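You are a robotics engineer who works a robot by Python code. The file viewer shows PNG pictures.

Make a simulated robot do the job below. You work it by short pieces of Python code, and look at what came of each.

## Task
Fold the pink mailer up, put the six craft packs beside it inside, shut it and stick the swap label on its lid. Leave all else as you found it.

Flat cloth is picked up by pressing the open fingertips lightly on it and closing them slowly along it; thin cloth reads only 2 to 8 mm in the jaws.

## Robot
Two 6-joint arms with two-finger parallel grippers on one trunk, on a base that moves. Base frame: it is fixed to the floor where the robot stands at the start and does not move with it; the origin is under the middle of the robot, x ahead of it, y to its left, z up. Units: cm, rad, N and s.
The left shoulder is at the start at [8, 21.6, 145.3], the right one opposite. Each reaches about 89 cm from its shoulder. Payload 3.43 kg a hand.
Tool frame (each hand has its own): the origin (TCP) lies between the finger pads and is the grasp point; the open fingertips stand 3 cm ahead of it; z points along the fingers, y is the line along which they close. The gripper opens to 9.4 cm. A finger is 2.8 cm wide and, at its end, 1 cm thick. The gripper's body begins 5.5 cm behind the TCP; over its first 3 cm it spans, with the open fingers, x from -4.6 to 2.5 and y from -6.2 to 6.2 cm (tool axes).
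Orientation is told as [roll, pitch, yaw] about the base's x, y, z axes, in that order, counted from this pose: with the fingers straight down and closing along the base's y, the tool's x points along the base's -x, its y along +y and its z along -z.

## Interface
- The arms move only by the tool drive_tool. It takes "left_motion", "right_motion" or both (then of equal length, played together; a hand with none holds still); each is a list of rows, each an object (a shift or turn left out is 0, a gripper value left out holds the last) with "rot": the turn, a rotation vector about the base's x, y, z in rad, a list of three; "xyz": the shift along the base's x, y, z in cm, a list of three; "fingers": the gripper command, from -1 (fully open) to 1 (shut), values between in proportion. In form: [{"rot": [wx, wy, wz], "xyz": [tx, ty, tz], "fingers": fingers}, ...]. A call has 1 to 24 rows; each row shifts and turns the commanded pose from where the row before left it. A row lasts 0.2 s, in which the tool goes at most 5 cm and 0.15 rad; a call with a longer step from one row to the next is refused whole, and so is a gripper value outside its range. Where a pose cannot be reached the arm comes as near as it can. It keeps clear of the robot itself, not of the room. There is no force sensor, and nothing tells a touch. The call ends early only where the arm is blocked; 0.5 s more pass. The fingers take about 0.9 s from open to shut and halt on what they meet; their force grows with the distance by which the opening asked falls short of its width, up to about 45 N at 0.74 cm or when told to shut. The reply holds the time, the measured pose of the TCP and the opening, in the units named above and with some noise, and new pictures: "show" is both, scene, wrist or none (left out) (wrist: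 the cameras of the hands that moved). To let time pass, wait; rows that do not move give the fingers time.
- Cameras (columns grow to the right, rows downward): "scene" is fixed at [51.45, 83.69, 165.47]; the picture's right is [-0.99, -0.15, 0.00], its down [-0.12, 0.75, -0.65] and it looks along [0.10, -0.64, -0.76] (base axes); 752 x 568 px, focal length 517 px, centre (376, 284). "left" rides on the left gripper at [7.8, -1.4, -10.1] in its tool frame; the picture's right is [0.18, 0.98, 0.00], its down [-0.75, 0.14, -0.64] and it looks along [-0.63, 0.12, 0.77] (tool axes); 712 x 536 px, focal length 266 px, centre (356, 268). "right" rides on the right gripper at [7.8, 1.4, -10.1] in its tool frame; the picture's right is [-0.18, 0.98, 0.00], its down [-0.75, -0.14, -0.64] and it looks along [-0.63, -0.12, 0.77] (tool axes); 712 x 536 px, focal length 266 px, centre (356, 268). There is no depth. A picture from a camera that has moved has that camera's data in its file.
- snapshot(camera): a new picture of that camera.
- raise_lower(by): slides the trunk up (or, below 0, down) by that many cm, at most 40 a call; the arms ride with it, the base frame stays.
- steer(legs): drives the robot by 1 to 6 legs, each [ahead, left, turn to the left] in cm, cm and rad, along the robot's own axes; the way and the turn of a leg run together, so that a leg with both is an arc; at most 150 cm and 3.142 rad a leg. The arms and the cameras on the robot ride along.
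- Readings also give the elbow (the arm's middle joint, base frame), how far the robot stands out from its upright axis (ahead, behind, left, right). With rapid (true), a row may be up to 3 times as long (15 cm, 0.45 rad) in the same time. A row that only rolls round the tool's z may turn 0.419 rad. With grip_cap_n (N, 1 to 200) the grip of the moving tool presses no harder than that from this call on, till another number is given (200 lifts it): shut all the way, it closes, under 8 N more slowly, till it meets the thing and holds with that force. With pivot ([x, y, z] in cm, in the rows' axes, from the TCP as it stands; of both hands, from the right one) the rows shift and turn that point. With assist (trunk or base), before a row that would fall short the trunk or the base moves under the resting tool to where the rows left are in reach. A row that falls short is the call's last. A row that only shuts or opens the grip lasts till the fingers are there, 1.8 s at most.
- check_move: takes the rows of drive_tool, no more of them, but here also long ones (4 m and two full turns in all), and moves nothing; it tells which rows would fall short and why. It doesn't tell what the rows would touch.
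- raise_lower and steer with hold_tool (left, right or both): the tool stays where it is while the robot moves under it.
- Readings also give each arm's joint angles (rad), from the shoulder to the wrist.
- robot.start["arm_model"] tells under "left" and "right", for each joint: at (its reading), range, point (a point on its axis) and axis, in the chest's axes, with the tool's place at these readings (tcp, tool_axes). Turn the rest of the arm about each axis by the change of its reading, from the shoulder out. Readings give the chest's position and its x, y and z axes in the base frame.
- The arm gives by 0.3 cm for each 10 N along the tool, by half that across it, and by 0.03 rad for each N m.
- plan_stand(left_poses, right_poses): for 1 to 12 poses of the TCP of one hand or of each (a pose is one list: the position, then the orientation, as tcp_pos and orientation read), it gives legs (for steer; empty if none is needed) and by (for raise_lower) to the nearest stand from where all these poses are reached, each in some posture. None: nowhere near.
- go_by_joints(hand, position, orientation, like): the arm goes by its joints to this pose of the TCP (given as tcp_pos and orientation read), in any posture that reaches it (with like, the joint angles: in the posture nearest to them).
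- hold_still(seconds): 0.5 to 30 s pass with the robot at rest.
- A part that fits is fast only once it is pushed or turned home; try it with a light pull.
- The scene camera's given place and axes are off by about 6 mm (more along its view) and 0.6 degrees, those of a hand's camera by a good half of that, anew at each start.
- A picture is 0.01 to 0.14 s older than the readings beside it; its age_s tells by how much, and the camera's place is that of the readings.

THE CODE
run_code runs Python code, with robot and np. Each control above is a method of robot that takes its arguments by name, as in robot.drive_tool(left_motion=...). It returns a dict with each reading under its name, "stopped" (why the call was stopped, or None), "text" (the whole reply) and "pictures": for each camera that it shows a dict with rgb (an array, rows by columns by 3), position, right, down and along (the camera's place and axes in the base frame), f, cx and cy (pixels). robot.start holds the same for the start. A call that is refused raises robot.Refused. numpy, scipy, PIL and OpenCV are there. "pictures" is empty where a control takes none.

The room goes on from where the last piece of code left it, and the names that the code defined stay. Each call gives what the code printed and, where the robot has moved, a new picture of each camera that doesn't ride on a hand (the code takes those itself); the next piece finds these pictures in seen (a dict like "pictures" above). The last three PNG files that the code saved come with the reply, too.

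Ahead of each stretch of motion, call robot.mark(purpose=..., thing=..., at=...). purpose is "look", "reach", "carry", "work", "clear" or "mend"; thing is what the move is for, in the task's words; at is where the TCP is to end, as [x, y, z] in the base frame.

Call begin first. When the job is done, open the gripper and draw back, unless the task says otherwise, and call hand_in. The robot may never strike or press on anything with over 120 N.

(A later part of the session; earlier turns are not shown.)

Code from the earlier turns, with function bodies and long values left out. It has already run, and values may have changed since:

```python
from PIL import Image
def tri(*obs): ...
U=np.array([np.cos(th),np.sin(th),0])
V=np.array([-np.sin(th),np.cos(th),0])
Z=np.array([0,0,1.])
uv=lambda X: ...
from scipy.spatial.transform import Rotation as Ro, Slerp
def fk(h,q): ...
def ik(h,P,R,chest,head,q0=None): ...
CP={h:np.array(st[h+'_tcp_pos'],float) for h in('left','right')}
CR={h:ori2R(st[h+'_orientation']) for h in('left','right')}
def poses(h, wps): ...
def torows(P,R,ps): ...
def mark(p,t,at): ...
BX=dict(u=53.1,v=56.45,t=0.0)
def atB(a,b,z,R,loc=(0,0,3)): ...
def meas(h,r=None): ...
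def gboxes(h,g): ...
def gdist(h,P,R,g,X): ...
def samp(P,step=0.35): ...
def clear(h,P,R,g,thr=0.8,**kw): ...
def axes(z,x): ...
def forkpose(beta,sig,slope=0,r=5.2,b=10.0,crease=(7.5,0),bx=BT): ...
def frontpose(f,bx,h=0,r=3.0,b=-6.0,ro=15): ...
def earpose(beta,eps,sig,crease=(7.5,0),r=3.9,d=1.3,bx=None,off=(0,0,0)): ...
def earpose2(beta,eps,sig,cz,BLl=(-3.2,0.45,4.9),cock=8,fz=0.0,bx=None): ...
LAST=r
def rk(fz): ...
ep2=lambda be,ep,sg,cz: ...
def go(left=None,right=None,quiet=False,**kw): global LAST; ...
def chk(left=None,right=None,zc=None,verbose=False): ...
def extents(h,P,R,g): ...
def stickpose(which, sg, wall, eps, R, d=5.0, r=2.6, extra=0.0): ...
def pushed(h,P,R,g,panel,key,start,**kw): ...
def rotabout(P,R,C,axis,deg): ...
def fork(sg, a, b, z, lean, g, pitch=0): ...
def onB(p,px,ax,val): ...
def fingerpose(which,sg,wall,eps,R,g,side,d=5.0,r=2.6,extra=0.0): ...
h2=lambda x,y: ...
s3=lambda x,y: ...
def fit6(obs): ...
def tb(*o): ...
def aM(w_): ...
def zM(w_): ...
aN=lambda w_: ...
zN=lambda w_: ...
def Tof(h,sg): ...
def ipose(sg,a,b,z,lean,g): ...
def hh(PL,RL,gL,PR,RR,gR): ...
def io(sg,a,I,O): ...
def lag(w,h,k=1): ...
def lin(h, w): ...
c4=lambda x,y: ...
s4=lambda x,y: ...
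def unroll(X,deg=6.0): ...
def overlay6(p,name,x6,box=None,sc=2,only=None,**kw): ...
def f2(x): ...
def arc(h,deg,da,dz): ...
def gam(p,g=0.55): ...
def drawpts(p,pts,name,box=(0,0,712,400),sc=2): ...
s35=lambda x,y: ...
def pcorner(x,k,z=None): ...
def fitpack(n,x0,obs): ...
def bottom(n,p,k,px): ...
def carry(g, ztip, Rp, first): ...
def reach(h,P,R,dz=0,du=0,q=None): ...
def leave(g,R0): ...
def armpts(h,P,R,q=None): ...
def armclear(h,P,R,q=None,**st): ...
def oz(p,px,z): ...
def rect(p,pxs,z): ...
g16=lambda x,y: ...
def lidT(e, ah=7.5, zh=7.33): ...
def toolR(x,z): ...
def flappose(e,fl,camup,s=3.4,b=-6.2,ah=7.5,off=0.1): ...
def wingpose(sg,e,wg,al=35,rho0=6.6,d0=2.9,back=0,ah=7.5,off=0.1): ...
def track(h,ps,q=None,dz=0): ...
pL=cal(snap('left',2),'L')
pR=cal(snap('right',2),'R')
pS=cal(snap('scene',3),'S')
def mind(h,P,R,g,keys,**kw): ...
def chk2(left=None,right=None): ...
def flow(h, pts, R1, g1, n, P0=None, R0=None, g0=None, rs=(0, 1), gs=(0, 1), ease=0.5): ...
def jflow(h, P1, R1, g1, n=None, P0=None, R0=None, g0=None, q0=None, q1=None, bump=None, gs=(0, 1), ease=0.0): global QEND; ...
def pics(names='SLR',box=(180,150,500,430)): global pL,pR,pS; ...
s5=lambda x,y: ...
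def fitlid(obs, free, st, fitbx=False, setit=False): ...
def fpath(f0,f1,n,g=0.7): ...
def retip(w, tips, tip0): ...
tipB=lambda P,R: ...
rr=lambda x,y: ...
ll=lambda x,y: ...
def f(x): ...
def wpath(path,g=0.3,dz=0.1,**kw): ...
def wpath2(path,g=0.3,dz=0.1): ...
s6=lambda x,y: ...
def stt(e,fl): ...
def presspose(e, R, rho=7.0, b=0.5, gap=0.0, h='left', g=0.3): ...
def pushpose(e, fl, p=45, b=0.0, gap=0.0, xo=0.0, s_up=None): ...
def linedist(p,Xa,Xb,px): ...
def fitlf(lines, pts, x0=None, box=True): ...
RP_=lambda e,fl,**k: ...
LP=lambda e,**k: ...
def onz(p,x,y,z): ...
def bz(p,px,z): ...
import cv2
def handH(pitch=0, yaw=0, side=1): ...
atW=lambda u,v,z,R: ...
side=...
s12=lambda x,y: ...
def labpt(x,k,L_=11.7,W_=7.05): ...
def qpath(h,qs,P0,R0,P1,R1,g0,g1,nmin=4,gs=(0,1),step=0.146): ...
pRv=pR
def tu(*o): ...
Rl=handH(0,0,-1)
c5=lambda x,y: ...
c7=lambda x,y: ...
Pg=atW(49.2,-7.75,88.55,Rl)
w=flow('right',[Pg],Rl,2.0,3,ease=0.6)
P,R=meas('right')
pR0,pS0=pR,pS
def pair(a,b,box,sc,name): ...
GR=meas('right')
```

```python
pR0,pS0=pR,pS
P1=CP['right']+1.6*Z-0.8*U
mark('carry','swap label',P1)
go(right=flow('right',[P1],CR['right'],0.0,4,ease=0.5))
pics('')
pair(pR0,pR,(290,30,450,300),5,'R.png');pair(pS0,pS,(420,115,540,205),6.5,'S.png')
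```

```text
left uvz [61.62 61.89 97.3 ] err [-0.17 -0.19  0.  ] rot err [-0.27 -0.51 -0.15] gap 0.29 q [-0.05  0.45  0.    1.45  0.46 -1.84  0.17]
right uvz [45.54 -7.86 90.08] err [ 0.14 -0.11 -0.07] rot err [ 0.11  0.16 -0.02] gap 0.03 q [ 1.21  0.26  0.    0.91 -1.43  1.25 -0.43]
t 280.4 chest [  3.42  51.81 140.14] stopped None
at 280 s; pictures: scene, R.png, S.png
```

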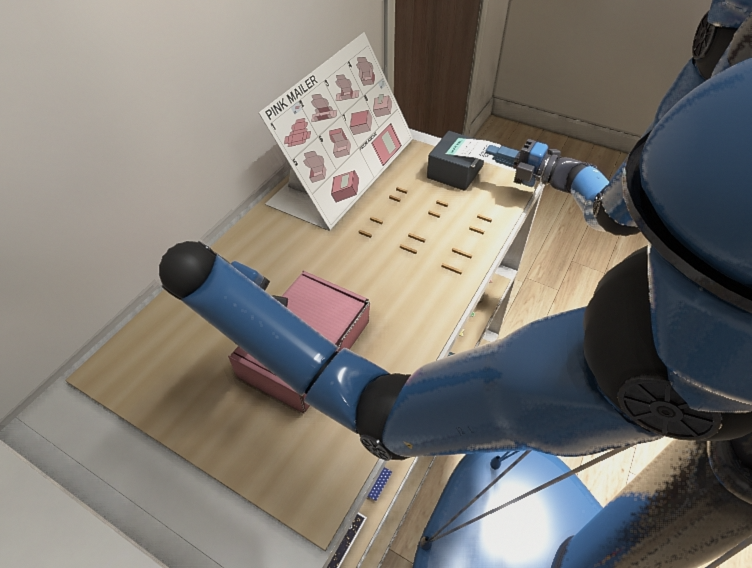

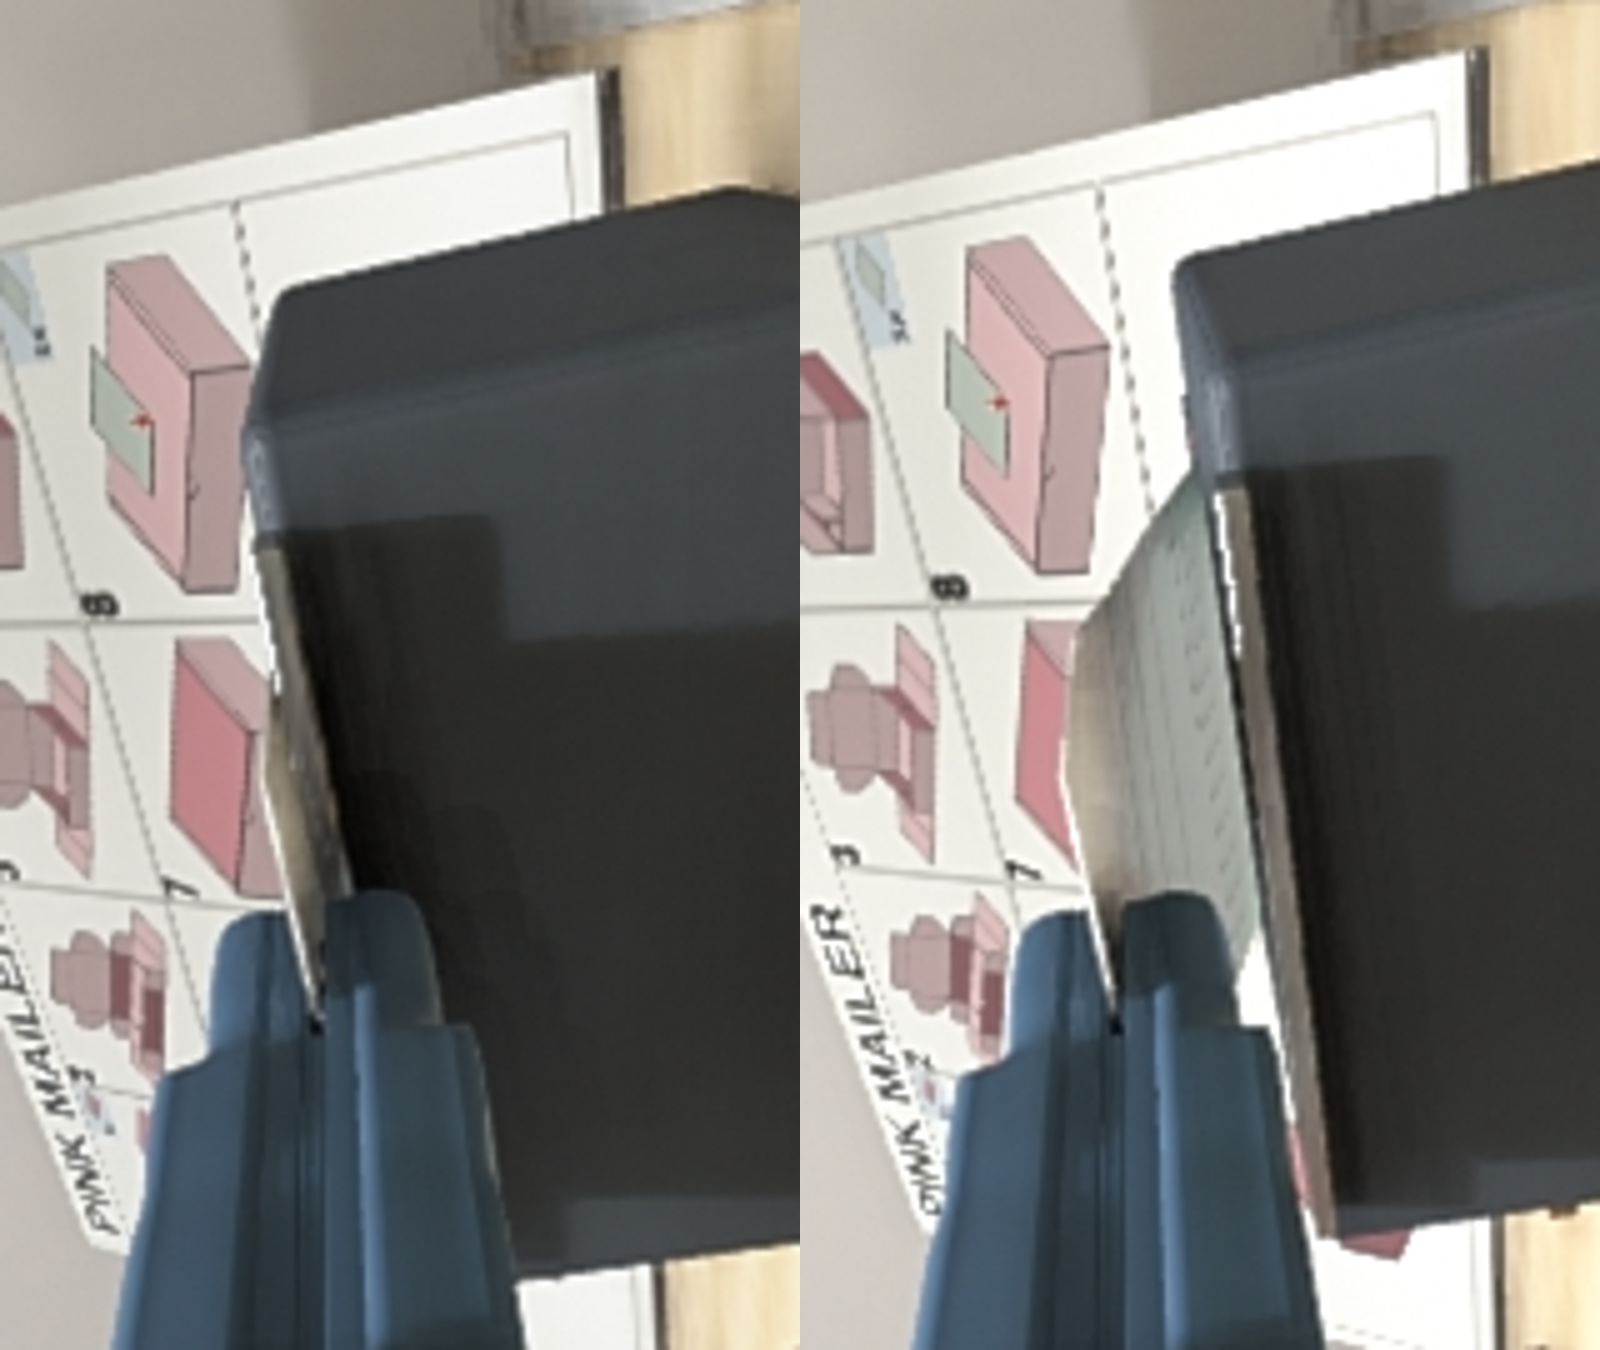

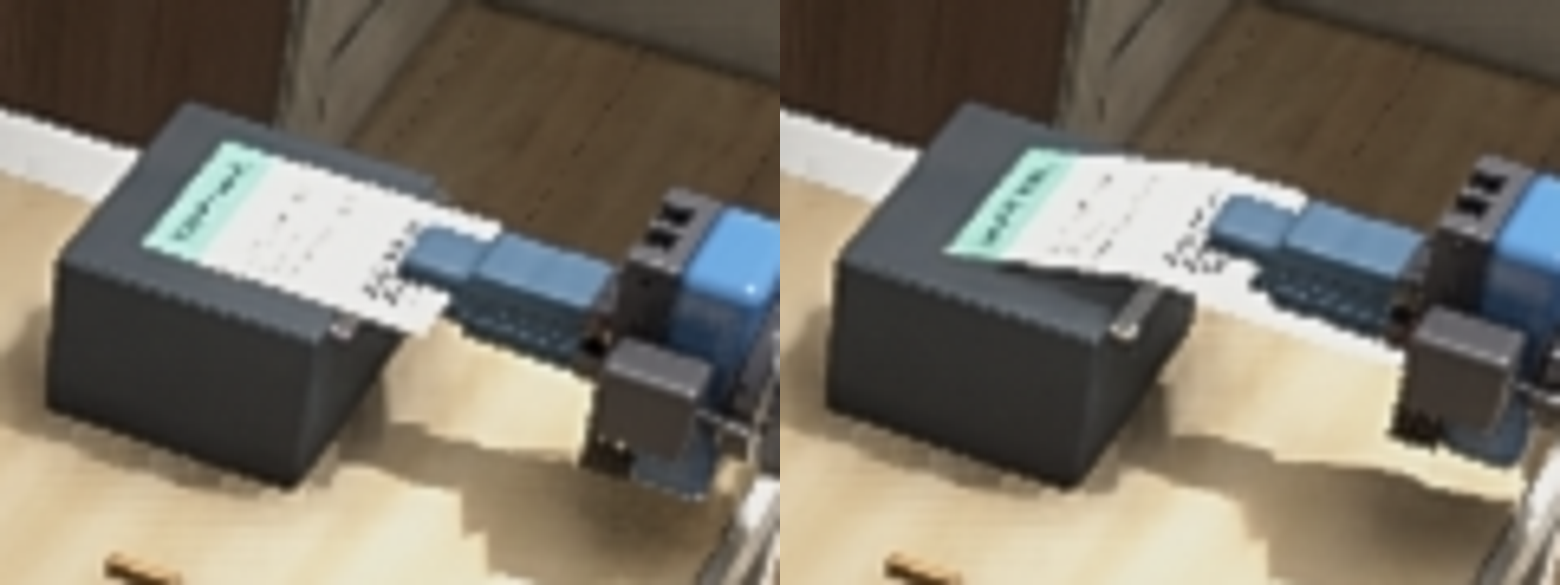

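```python
P1=CP['right']+7.5*Z-0.5*U+1.5*V
w=flow('right',[CP['right']+3.5*Z-0.9*U,P1],CR['right'],0.0,5,ease=0.6)
if chk(right=w):
    mark('carry','swap label',P1)
    go(right=w)
pics('')
Image.fromarray(pR['rgb']).crop((290,30,490,300)).resize((1000,1350),Image.BICUBIC).save('R.png')
Image.fromarray(pS['rgb']).crop((420,95,560,205)).resize((1260,990),Image.BICUBIC).save('S.png')
```

```text
right 5 rows; max err 0.0 at 2 qmin [ 1.22  0.11  0.    0.99 -1.54  1.23 -0.37] qmax [ 1.24  0.23  0.    1.36 -1.45  1.26 -0.11] maxstep 0.11
every row is in reach
left uvz [61.61 61.91 97.31] err [-0.19 -0.17  0.01] rot err [-0.27 -0.51 -0.15] gap 0.29 q [-0.05  0.45  0.    1.45  0.46 -1.84  0.17]
right uvz [45.09 -6.19 97.56] err [ 0.19  0.06 -0.09] rot err [ 0.17  0.22 -0.02] gap 0.03 q [ 1.22  0.11  0.    1.36 -1.54  1.22 -0.11]
t 281.9 chest [  3.39  51.83 140.13] stopped None
at 282 s; pictures: scene, R.png, S.png
```

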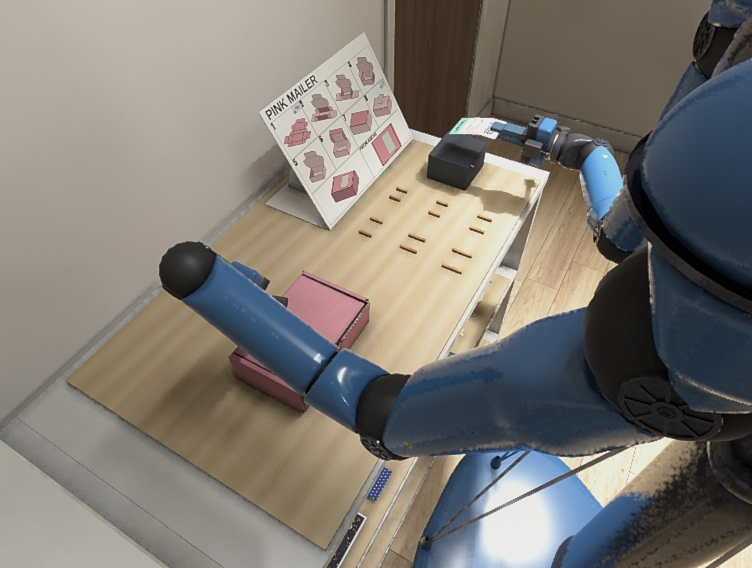

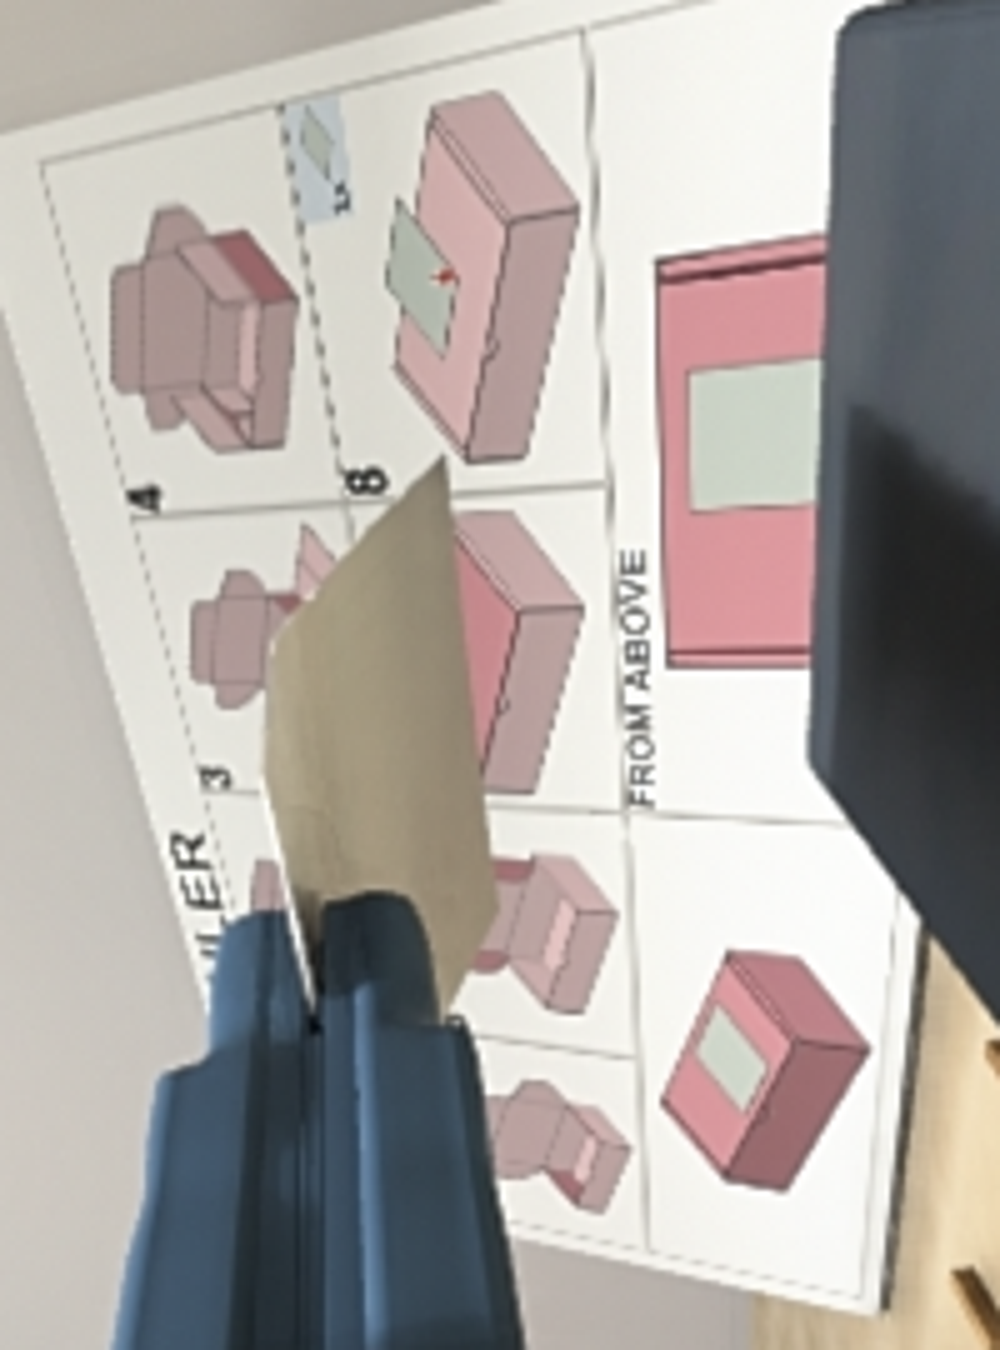

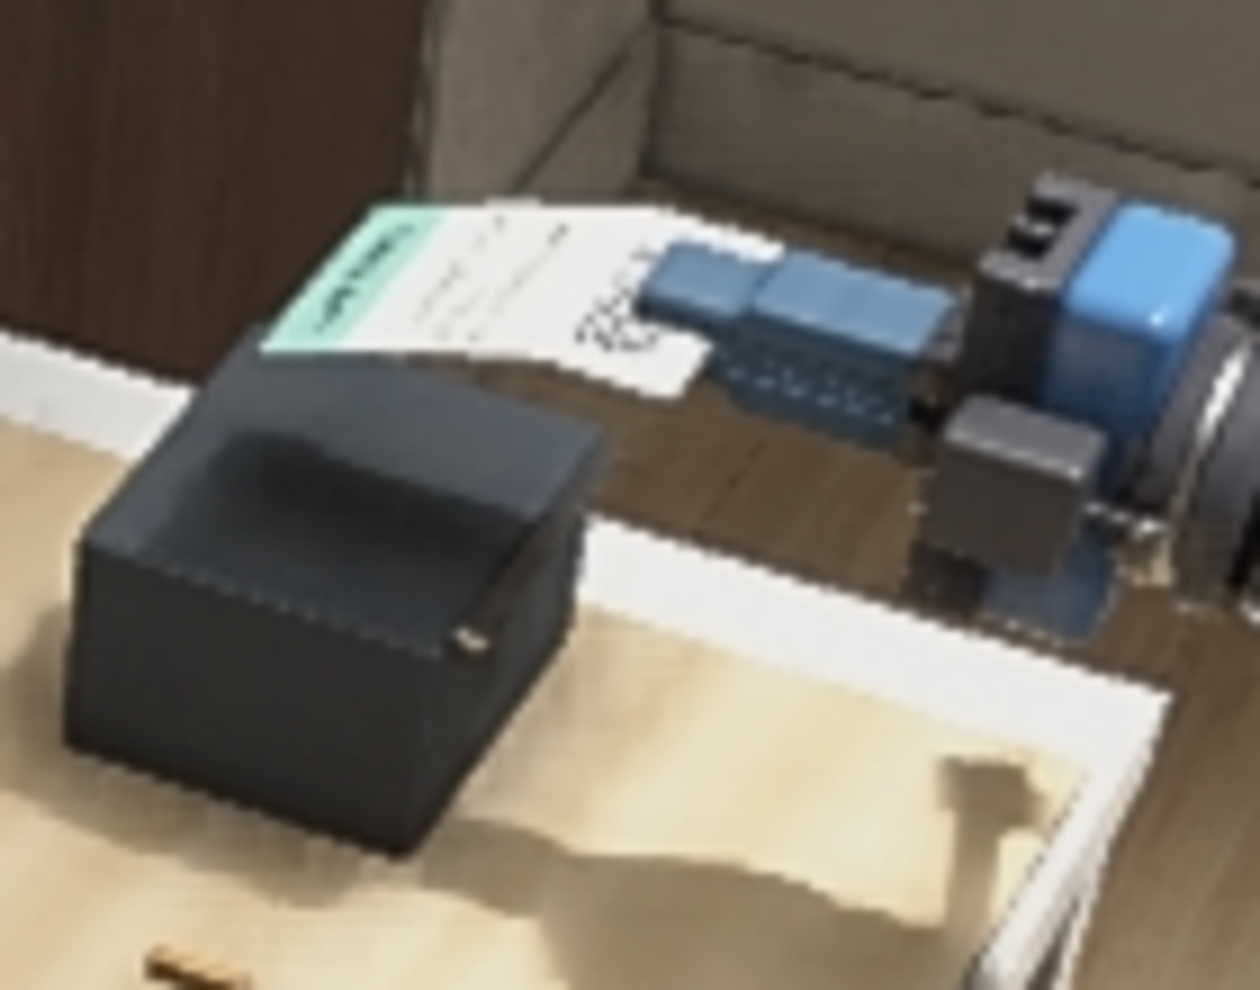

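```python
c5b=lambda x,y:(290+x/5,30+y/5);s9=lambda x,y:(420+x/9,95+y/9)
P,R=meas('right')
def tl(*o):
    X,res=tri(*[(p,*a) for p,a in o]);return (R.T@(X-P)-[0,0,3]).round(2),np.round(res,1).tolist()
print('far right',tl((pR,c5b(443,455)),(pS,s9(372,207))),'far left',tl((pR,c5b(497,910)),(pS,s9(262,351))),'near right',tl((pR,c5b(264,785)),(pS,s9(782,243))),'kink',tl((pR,c5b(274,645)),(pS,s9(665,207))))
def onx(px,x):
    d=np.array(pR['along'])+np.array(pR['right'])*(px[0]-pR['cx'])/pR['f']+np.array(pR['down'])*(px[1]-pR['cy'])/pR['f'];o=R.T@(np.array(pR['position'])-P);d=R.T@d;return (o+d*(x-o[0])/d[0]-[0,0,3]).round(2)
print([onx(c5b(*q),3.72).tolist() for q in ((264,785),(274,645),(335,565),(443,455))],onx(c5b(497,910),-3.88))
print('card',tu((pRv,h2(340,205)),(pS,(365,33))),tu((pRv,h2(697,119)),(pS,(412,133))))
print('lid in L',[bz(pL,h2(*q),z) for q,z in (((452,366),7.4),((927,553),7.4),((468,366),7.45),((905,538),7.45),((1168,3),6.85))])
Image.fromarray(pS['rgb']).crop((220,255,390,425)).resize((1190,1190),Image.BICUBIC).save('S.png')
H=cv2.getPerspectiveTransform(np.float32([(657,260),(668,668),(811,667),(826,233)]),np.float32([(7.65,-11.35),(7.65,11.35),(0,11.35),(0,-11.35)]))
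print(cv2.perspectiveTransform(np.float32([[(689,372),(693,511),(815,506),(821,359)]]),H).round(2))
```

```text
far right (array([3.66, 2.31, 8.91]), [[-0.5, -0.2], [-0.0, 0.2]]) far left (array([-3.86,  2.35,  8.66]), [[-0.1, -0.1], [-0.0, 0.1]]) near right (array([ 3.66, -0.04, -2.28]), [[-0.7, -0.3], [-0.0, 0.1]]) kink (array([ 3.81, -0.01,  0.98]), [[-0.6, -0.2], [-0.0, 0.1]])
[[3.72, 0.01, -2.46], [3.72, -0.0, 1.23], [3.72, 0.68, 3.83], [3.72, 2.33, 8.51]] [-3.88  2.36  8.68]
card (array([ 86.89, -14.94, 107.18]), [[0.6, 0.2], [0.1, -0.3]]) (array([ 72.71, -15.5 ,  81.72]), [[-5.8, -2.3], [0.0, 3.1]])
lid in L [array([  7.16, -10.89,   7.4 ]), array([ 7.  , 11.46,  7.4 ]), array([ 6.8 , -9.84,  7.45]), array([ 6.71, 10.52,  7.45]), array([-7.46, 10.27,  6.85])]
[[[ 6.22 -5.65]
  [ 6.12  1.84]
  [ 0.07  2.  ]
  [ 0.03 -5.53]]]
at 282 s; pictures: S.png
```

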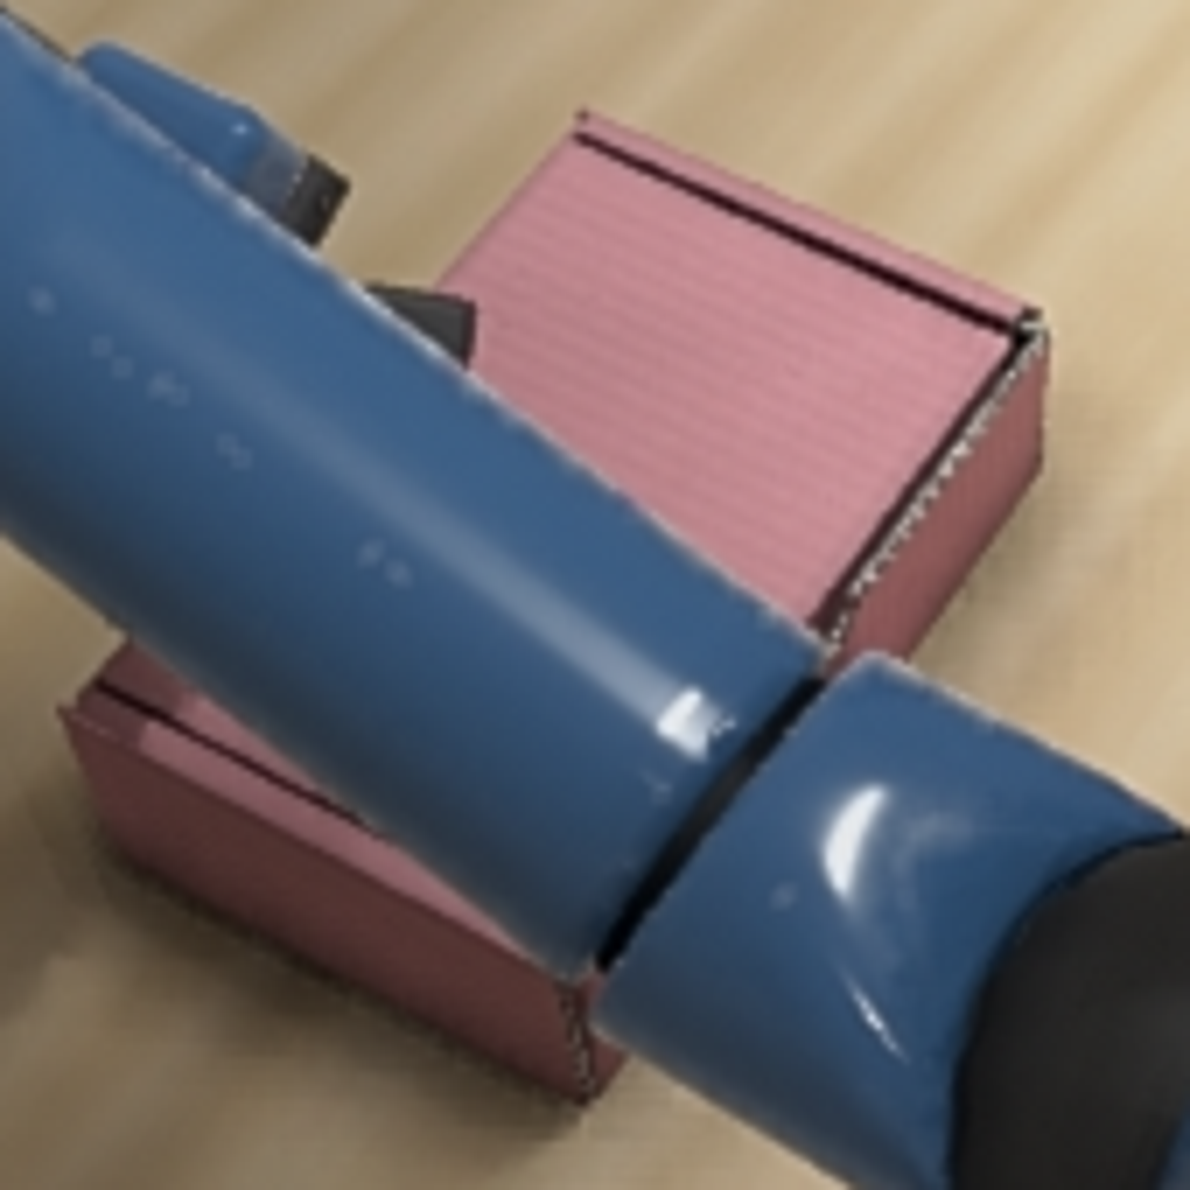

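```python
def handB(pitch): return Ro.from_euler('z',BX['t'],degrees=True).as_matrix()@handH(pitch,0,-1)
LABP=np.array([[x,y,z+3] for x in(-3.86,3.7) for y,z in((0,-2.3),(0,1.1),(0.7,3.9),(2.35,8.75))])
Rh=handB(3);Ph=atB(-3.3,-1.9,12.8,Rh)
ch=np.array(LAST['chest position'],float);hd=LAST['robot x, y, heading'][2]
q0,_=ik('right',CP['right'],CR['right'],ch,hd,LAST['right_joint angles']);q1,e=ik('right',Ph,Rh,ch,hd,[-0.88,-0.08,0,1.46,-1.5,-0.86,0.1]);print(q0.round(2),q1.round(2),e)
qm=(q0+q1)/2+np.array([0,-0.17,0,0.24,0,0.0,0.0])
wr,qq=qpath('right',[q0,qm,q1],CP['right'],CR['right'],Ph,Rh,0,0)
for (P,R,g,n),q in zip(wr,qq):
    X=np.array([uv(P+R@l) for l in LABP]);card=((72.7+(X[:,2]-81.7)*0.557-X[:,0])*0.874).min()
    dl=min(gdist('left',CP['left'],CR['left'],0.3,np.array([P+R@l for l in LABP])).values())
    print(uv(P+3*R[:,2]).round(1),q.round(2),'pitch %.0f roll %.0f'%(np.degrees(-np.arcsin(R[2,2])),np.degrees(np.arcsin(R[2,0]))),'lab low %.1f card %.1f L %.1f'%(X[:,2].min(),card,dl),extents('right',P,R,g)[:14],clear('right',P,R,g,2.5,**stt(0,90)),hh(CP['left'],CR['left'],0.3,P,R,g))
print(robot.check_move(right_motion=torows(CP['right'],CR['right'],[w[:3] for w in wr[:24]]))['text'],len(wr))
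```

```text
[ 1.22  0.11  0.    1.36 -1.54  1.23 -0.11] [-0.88 -0.08  0.    1.5  -1.63 -0.87  0.16] 1.5881571802372899e-09
[51.  -3.7 97.4] [ 1.12  0.07  0.    1.4  -1.54  1.13 -0.09] pitch 1 roll -0 lab low 94.9 card 17.8 L 59.7 low 11.2 body6 [] 61.2
[53.8 -0.9 97.2] [ 1.02  0.04  0.    1.45 -1.54  1.03 -0.08] pitch 1 roll -0 lab low 94.6 card 15.2 L 56.8 low 11.1 body6 [] 57.8
[56.2  2.3 97. ] [ 0.91  0.01  0.    1.49 -1.55  0.92 -0.07] pitch 2 roll -0 lab low 94.4 card 13.0 L 53.7 low 11.0 body6 [] 54.1
[58.4  5.6 97. ] [ 0.8  -0.03  0.    1.53 -1.55  0.81 -0.05] pitch 2 roll -1 lab low 94.2 card 11.1 L 50.3 low 11.0 body6 [] 50.4
[60.1  9.2 96.9] [ 0.69 -0.06  0.    1.56 -1.56  0.7  -0.04] pitch 2 roll -1 lab low 94.2 card 9.5 L 46.8 low 11.1 body6 [] 46.6
[61.5 13.  97. ] [ 0.57 -0.09  0.    1.6  -1.57  0.58 -0.02] pitch 3 roll -1 lab low 94.1 card 8.3 L 43.1 low 11.1 body6 [] 42.7
[62.6 16.8 97. ] [ 0.45 -0.12  0.    1.63 -1.57  0.45 -0.01] pitch 3 roll -1 lab low 94.1 card 7.4 L 39.2 low 11.2 body6 [] 38.7
[63.3 20.7 97. ] [ 0.32 -0.14  0.    1.65 -1.58  0.33  0.01] pitch 3 roll -1 lab low 94.1 card 6.7 L 35.3 low 11.2 body6 [] 34.8
[63.7 24.7 96.8] [ 0.19 -0.16  0.    1.67 -1.58  0.19  0.03] pitch 3 roll -1 lab low 93.9 card 6.3 L 31.4 low 11.1 body6 [] 30.9
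[63.8 28.7 96.6] [ 0.05 -0.17  0.    1.67 -1.59  0.06  0.04] pitch 4 roll -2 lab low 93.6 card 6.1 L 27.4 low 10.9 body6 [] 26.9
[63.7 32.6 96.2] [-0.08 -0.17  0.    1.67 -1.6  -0.08  0.06] pitch 4 roll -2 lab low 93.2 card 6.0 L 23.4 low 10.5 body6 [] 23.1
[63.2 36.6 95.8] [-0.22 -0.16  0.    1.65 -1.6  -0.22  0.08] pitch 4 roll -2 lab low 92.7 card 6.2 L 19.5 low 10.1 body6 [] 19.5
[62.3 40.4 95.3] [-0.36 -0.15  0.    1.63 -1.61 -0.35  0.09] pitch 4 roll -1 lab low 92.2 card 6.7 L 15.5 low 9.7 body6, [] 16.3
[61.1 44.2 94.8] [-0.49 -0.14  0.    1.6  -1.62 -0.48  0.11] pitch 4 roll -1 lab low 91.7 card 7.5 L 11.8 low 9.2 body6, ['front-body 2.1', 'lid-body 1.8', 'flap-body 1.9', 'eFR-body 2.2', 'wR-body 1.8', 'sR-body 1.7', 'iR-body 1.8'] 13.8
[59.5 47.8 94.4] [-0.62 -0.12  0.    1.57 -1.62 -0.61  0.13] pitch 4 roll -1 lab low 91.4 card 8.8 L 8.2 low 8.8 body6, ['front-body 1.5', 'lid-body 1.4', 'flap-body 1.4', 'eFR-body 1.7', 'wR-body 1.7', 'sR-body 1.2', 'iR-body 1.4'] 10.7
[57.4 51.2 94.1] [-0.75 -0.1   0.    1.53 -1.63 -0.74  0.14] pitch 4 roll -0 lab low 91.2 card 10.4 L 5.1 low 8.4 body6, ['front-body 2.1'] 7.8
[55.  54.4 93.9] [-0.88 -0.08  0.    1.5  -1.63 -0.87  0.16] pitch 3 roll 0 lab low 91.1 card 12.5 L 3.0 low 8.1 body6, [] 6.7
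every row is in reach 17
at 282 s; pictures: scene
```

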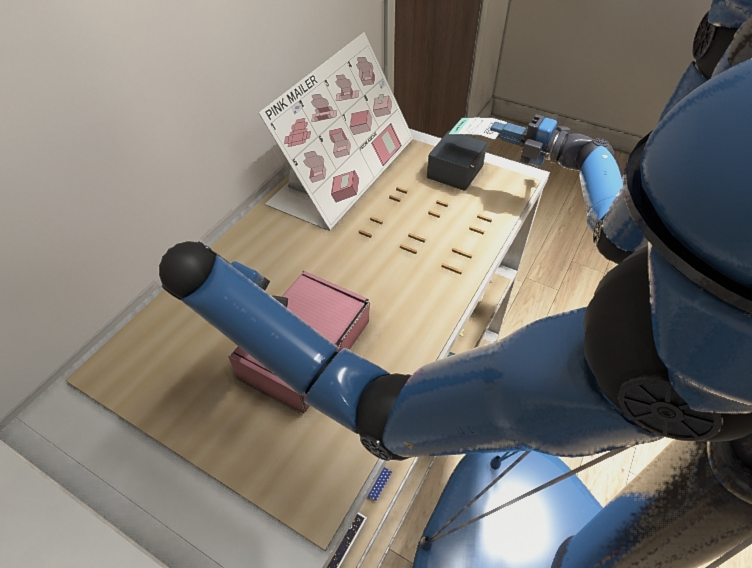

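```python
Ph=atB(-3.3,-2.0,13.9,Rh)
q1,e=ik('right',Ph,Rh,ch,hd,[-0.88,-0.08,0,1.46,-1.5,-0.86,0.1])
qm=(q0+q1)/2+np.array([0,-0.19,0,0.27,0,0.0,0.0])
wr,qq=qpath('right',[q0,qm,q1],CP['right'],CR['right'],Ph,Rh,0,0)
print([clear('right',P,R,g,2.5,**stt(0,90)) for P,R,g,n in wr[-6:]],np.abs(qq[:,5]).min().round(3),min(gdist('left',CP['left'],CR['left'],0.3,np.array([Ph+Rh@l for l in LABP])).values()))
wr=[(wr[0][0],wr[0][1],0,2)]+wr[1:-1]+[(Ph,Rh,0,2)]
if 'every row is in reach' in robot.check_move(right_motion=torows(CP['right'],CR['right'],poses('right',wr)))['text']:
    mark('carry','swap label',Ph)
    go(right=wr)
pics('')
Image.fromarray(pR['rgb']).resize((1424,1072),Image.BICUBIC).save('R.png');Image.fromarray(pL['rgb']).resize((1424,1072),Image.BICUBIC).save('L.png')
Image.fromarray(pS['rgb']).crop((220,255,410,425)).resize((1330,1190),Image.BICUBIC).save('S.png')
```

```text
[[], [], [], ['sR-body 2.5'], [], []] 0.062 2.479138700771292
NOTE ["right hand out of reach, approached as far as the arm can: row 12 (row 12: the arm can't take that pose from this posture; short by 2.5 cm and 0.0 rad)"]
STOPPED time: 284.7
left_tcp_pos: [79.69, 35.7, 97.31]
left_orientation: [-0.439, -0.009, -0.377]
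left_finger_gap: 0.29
left_joint angles: [-0.047, 0.447, 0.0, 1.45, 0.456, -1.836, 0.175]
left_elbow: [54.4, 57.04, 109.28]
right_tcp_pos: [67.09, 6.58, 97.95]
right_orientation: [-1.531, -0.017, 1.21]
right_finger_gap: 0.03
right_joint angles: [0.003, -0.185, 0.0, 1.712, -1.332, 0.014, -0.223]
right_elbow: [18.52, 25.13, 103.67]
right hand out of reach, approached as far as the arm can: row 12 (row 12: the arm can't take that pose from this posture; short by 2.5 cm and 0.0 rad)
right joints allow a turn about the tool's z of: [5.236, -4.189]
trunk travel left (down, up): [-73.4, 10.6]
robot x, y, heading: [21.89, 46.97, -0.37]
stands out: [62.9, 38.2, 37.7, 36.5]
chest position: [21.73, 47.14, 140.14]
chest axes: [[0.9323, -0.3616, -0.0002], [0.3616, 0.9323, 0.0002], [0.0001, -0.0002, 1.0]]
left uvz [61.6  61.89 97.31] err [-0.19 -0.19  0.01] rot err [-0.16 -0.51 -0.15] gap 0.29 q [-0.05  0.45  0.    1.45  0.46 -1.84  0.17]
right uvz [60.28 30.19 97.95] err [  8.26 -24.09   2.81] rot err [ 0.98 -0.72  0.12] gap 0.03 q [ 0.   -0.18  0.    1.71 -1.33  0.01 -0.22]
t 284.7 chest [  3.39  51.8  140.14] stopped None
Traceback (most recent call last):
  File "code187", line 9, in <module>
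    go(right=wr)
    ~~^^^^^^^^^^
  File "code48", line 14, in go
    print('STOPPED',r['text']);report(r);sync(r,list(ps));raise RuntimeError('stopped')
                                                          ^^^^^^^^^^^^^^^^^^^^^^^^^^^^^
RuntimeError: stopped
at 285 s; pictures: scene
```

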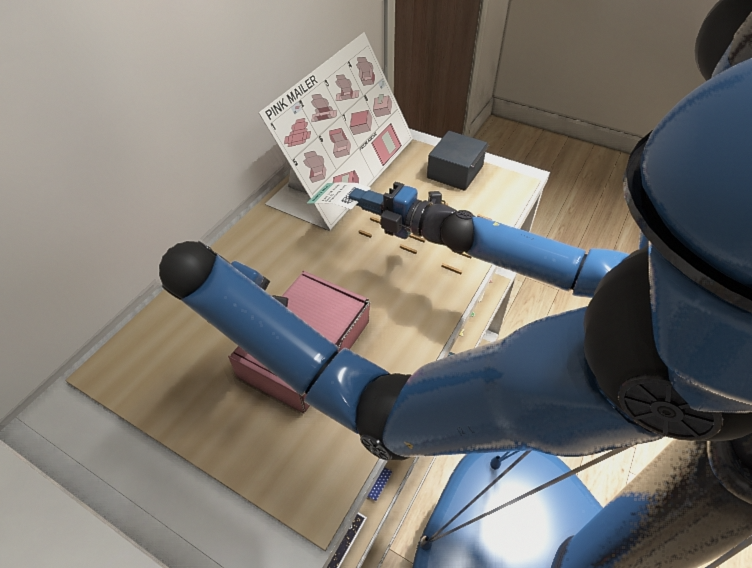

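```python
pics('')
ch=np.array(LAST['chest position'],float);hd=LAST['robot x, y, heading'][2];Rc=Ro.from_euler('z',hd).as_matrix()
q0=np.array(LAST['right_joint angles'],float);p,r,_=fk('right',q0);dP=CP['right']-(ch+Rc@p);dR=Ro.from_matrix(CR['right']@(Rc@r).T).as_rotvec();print('model off',dP.round(2),np.degrees(dR).round(2))
q1,e=ik('right',Ph,Rh,ch,hd,[-0.88,-0.08,0,1.46,-1.5,-0.86,0.1])
wr=[]
for t,t6,t5 in ((0.04,0.12,0.0),(0.14,0.24,0.08),(0.28,0.36,0.25),(0.42,0.48,0.42),(0.56,0.6,0.56),(0.7,0.72,0.7),(0.83,0.84,0.83),(0.94,0.94,0.94),(1,1,1)):
    q=q0+(q1-q0)*np.array([t,t*t,0,t*t*0.6+0.4*t,t5,t6,t5]);p,r,_=fk('right',q)
    wr.append((ch+Rc@p+(1-t)*dP,Ro.from_rotvec((1-t)*dR).as_matrix()@Rc@r,0,1))
    P,R=wr[-1][:2];X=np.array([uv(P+R@l) for l in LABP]);print(q.round(2),uv(P+3*R[:,2]).round(1),'lab low %.1f'%X[:,2].min(),clear('right',P,R,0,2.5,**stt(0,90)),round(min(gdist('left',CP['left'],CR['left'],0.3,np.array([P+R@l for l in LABP])).values()),1))
print(robot.check_move(right_motion=torows(CP['right'],CR['right'],poses('right',wr)))['text'],len(poses('right',wr)))
Image.fromarray(pR['rgb']).resize((1424,1072),Image.BICUBIC).save('R.png')
```

```text
model off [-0.03  0.04  0.01] [ 0.03 -0.04 -0.05]
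[-0.03 -0.18  0.    1.71 -1.33 -0.09 -0.22] [63.2 29.6 97.1] lab low 94.1 [] 26.4
[-0.12 -0.18  0.    1.7  -1.35 -0.2  -0.2 ] [62.9 31.7 96.2] lab low 93.1 [] 24.2
[-0.24 -0.18  0.    1.69 -1.4  -0.3  -0.14] [62.5 35.6 95.5] lab low 92.2 [] 20.3
[-0.37 -0.17  0.    1.67 -1.45 -0.41 -0.08] [61.7 39.4 95. ] lab low 91.7 [] 16.5
[-0.49 -0.16  0.    1.64 -1.48 -0.51 -0.03] [60.6 43.2 94.7] lab low 91.3 ['front-body 2.3', 'lid-body 2.0', 'flap-body 2.0', 'eFR-body 2.4', 'wR-body 2.0', 'sR-body 1.9', 'iR-body 2.0'] 12.9
[-0.61 -0.14  0.    1.61 -1.52 -0.62  0.01] [59.2 46.9 94.6] lab low 91.3 ['front-body 1.9', 'lid-body 2.0', 'flap-body 2.0', 'eFR-body 2.2', 'wR-body 2.3', 'sR-body 1.8', 'iR-body 2.0'] 9.2
[-0.72 -0.12  0.    1.59 -1.56 -0.73  0.06] [57.6 50.1 94.6] lab low 91.5 [] 6.1
[-0.82 -0.1   0.    1.56 -1.59 -0.81  0.09] [56.  52.9 94.8] lab low 91.9 [] 3.4
[-0.87 -0.09  0.    1.54 -1.6  -0.87  0.11] [55.  54.3 95. ] lab low 92.2 [] 2.5
every row is in reach 9
at 285 s; pictures: scene, R.png
```

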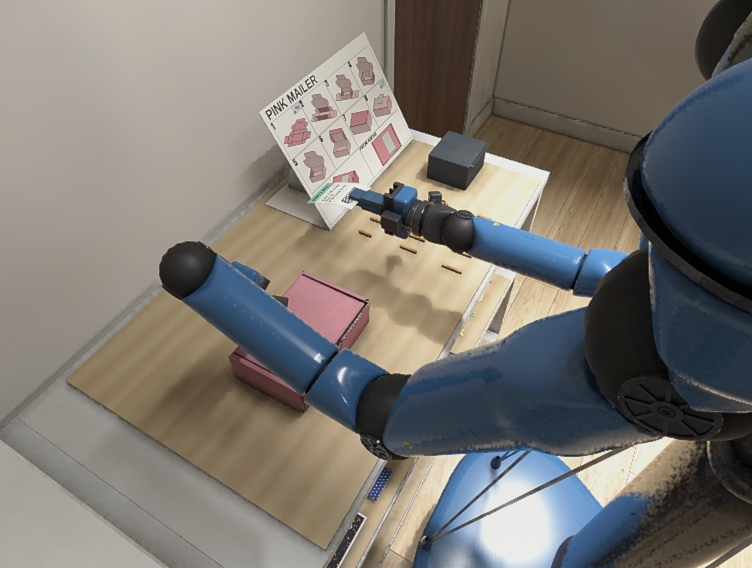

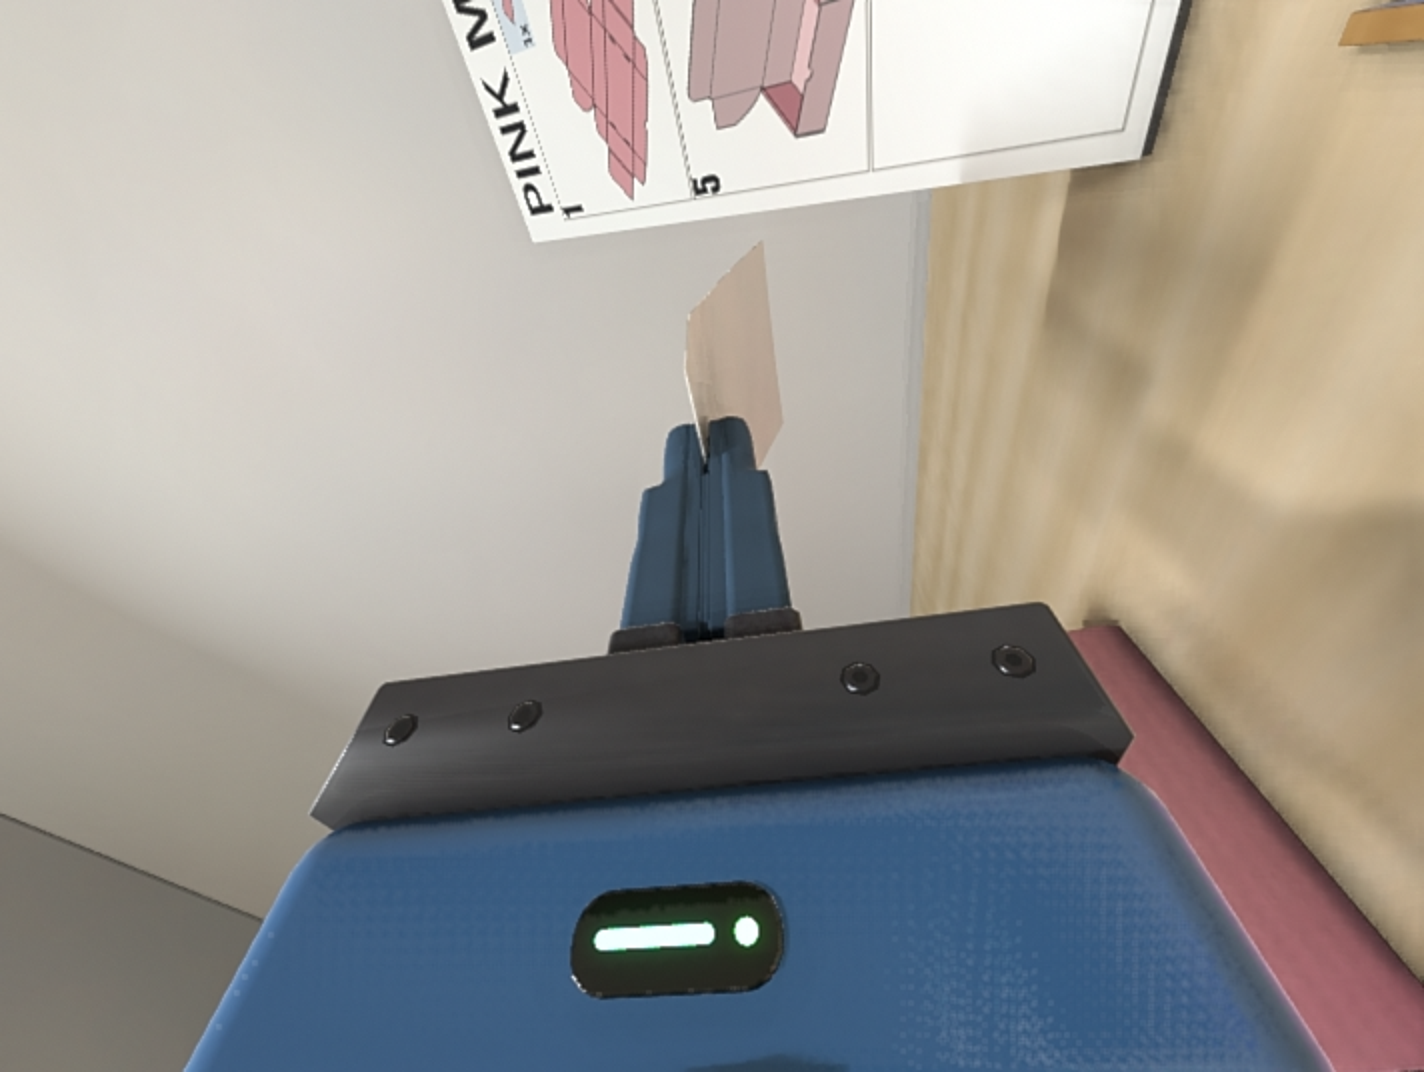

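```python
wr=[]
for t,t6,t5 in ((0.08,0.12,0.0),(0.19,0.24,0.1),(0.32,0.36,0.3),(0.45,0.48,0.5),(0.58,0.6,0.68),(0.71,0.72,0.82),(0.83,0.84,0.92),(0.94,0.94,0.98),(1,1,1)):
    q=q0+(q1-q0)*np.array([t,t*t,0,t**2.3,t5,t6,t5]);p,r,_=fk('right',q)
    wr.append((ch+Rc@p+(1-t)*dP,Ro.from_rotvec((1-t)*dR).as_matrix()@Rc@r,0,1))
cl=[clear('right',P,R,0,2.2,**stt(0,90)) for P,R,g,n in wr];print(cl,[uv(P+3*R[:,2]).round(1).tolist() for P,R,g,n in wr])
if not any(cl) and 'every row is in reach' in robot.check_move(right_motion=torows(CP['right'],CR['right'],poses('right',wr)))['text']:
    mark('carry','swap label',Ph)
    go(right=wr)
pics('')
Image.fromarray(pR['rgb']).resize((1424,1072),Image.BICUBIC).save('R.png');Image.fromarray(pL['rgb']).resize((1424,1072),Image.BICUBIC).save('L.png')
Image.fromarray(pS['rgb']).crop((220,255,410,425)).resize((1330,1190),Image.BICUBIC).save('S.png')
```

```text
[[], [], [], [], [], [], [], [], []] [[63.2, 31.4, 97.3], [63.0, 34.0, 96.8], [62.5, 37.4, 96.5], [61.7, 40.8, 96.4], [60.6, 44.1, 96.3], [59.3, 47.5, 96.1], [57.7, 50.3, 95.8], [56.0, 53.0, 95.3], [55.0, 54.3, 95.0]]
left uvz [61.61 61.91 97.31] err [-0.19 -0.17  0.01] rot err [-0.27 -0.51 -0.15] gap 0.29 q [-0.05  0.45  0.    1.45  0.46 -1.84  0.17]
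right uvz [52.11 53.98 95.54] err [ 0.1 -0.3  0.4] rot err [ 0.17 -0.15 -0.04] gap 0.03 q [-0.86 -0.09  0.    1.55 -1.61 -0.86  0.11]
t 287.0 chest [  3.39  51.83 140.14] stopped None
at 287 s; pictures: scene, R.png, L.png, S.png
```

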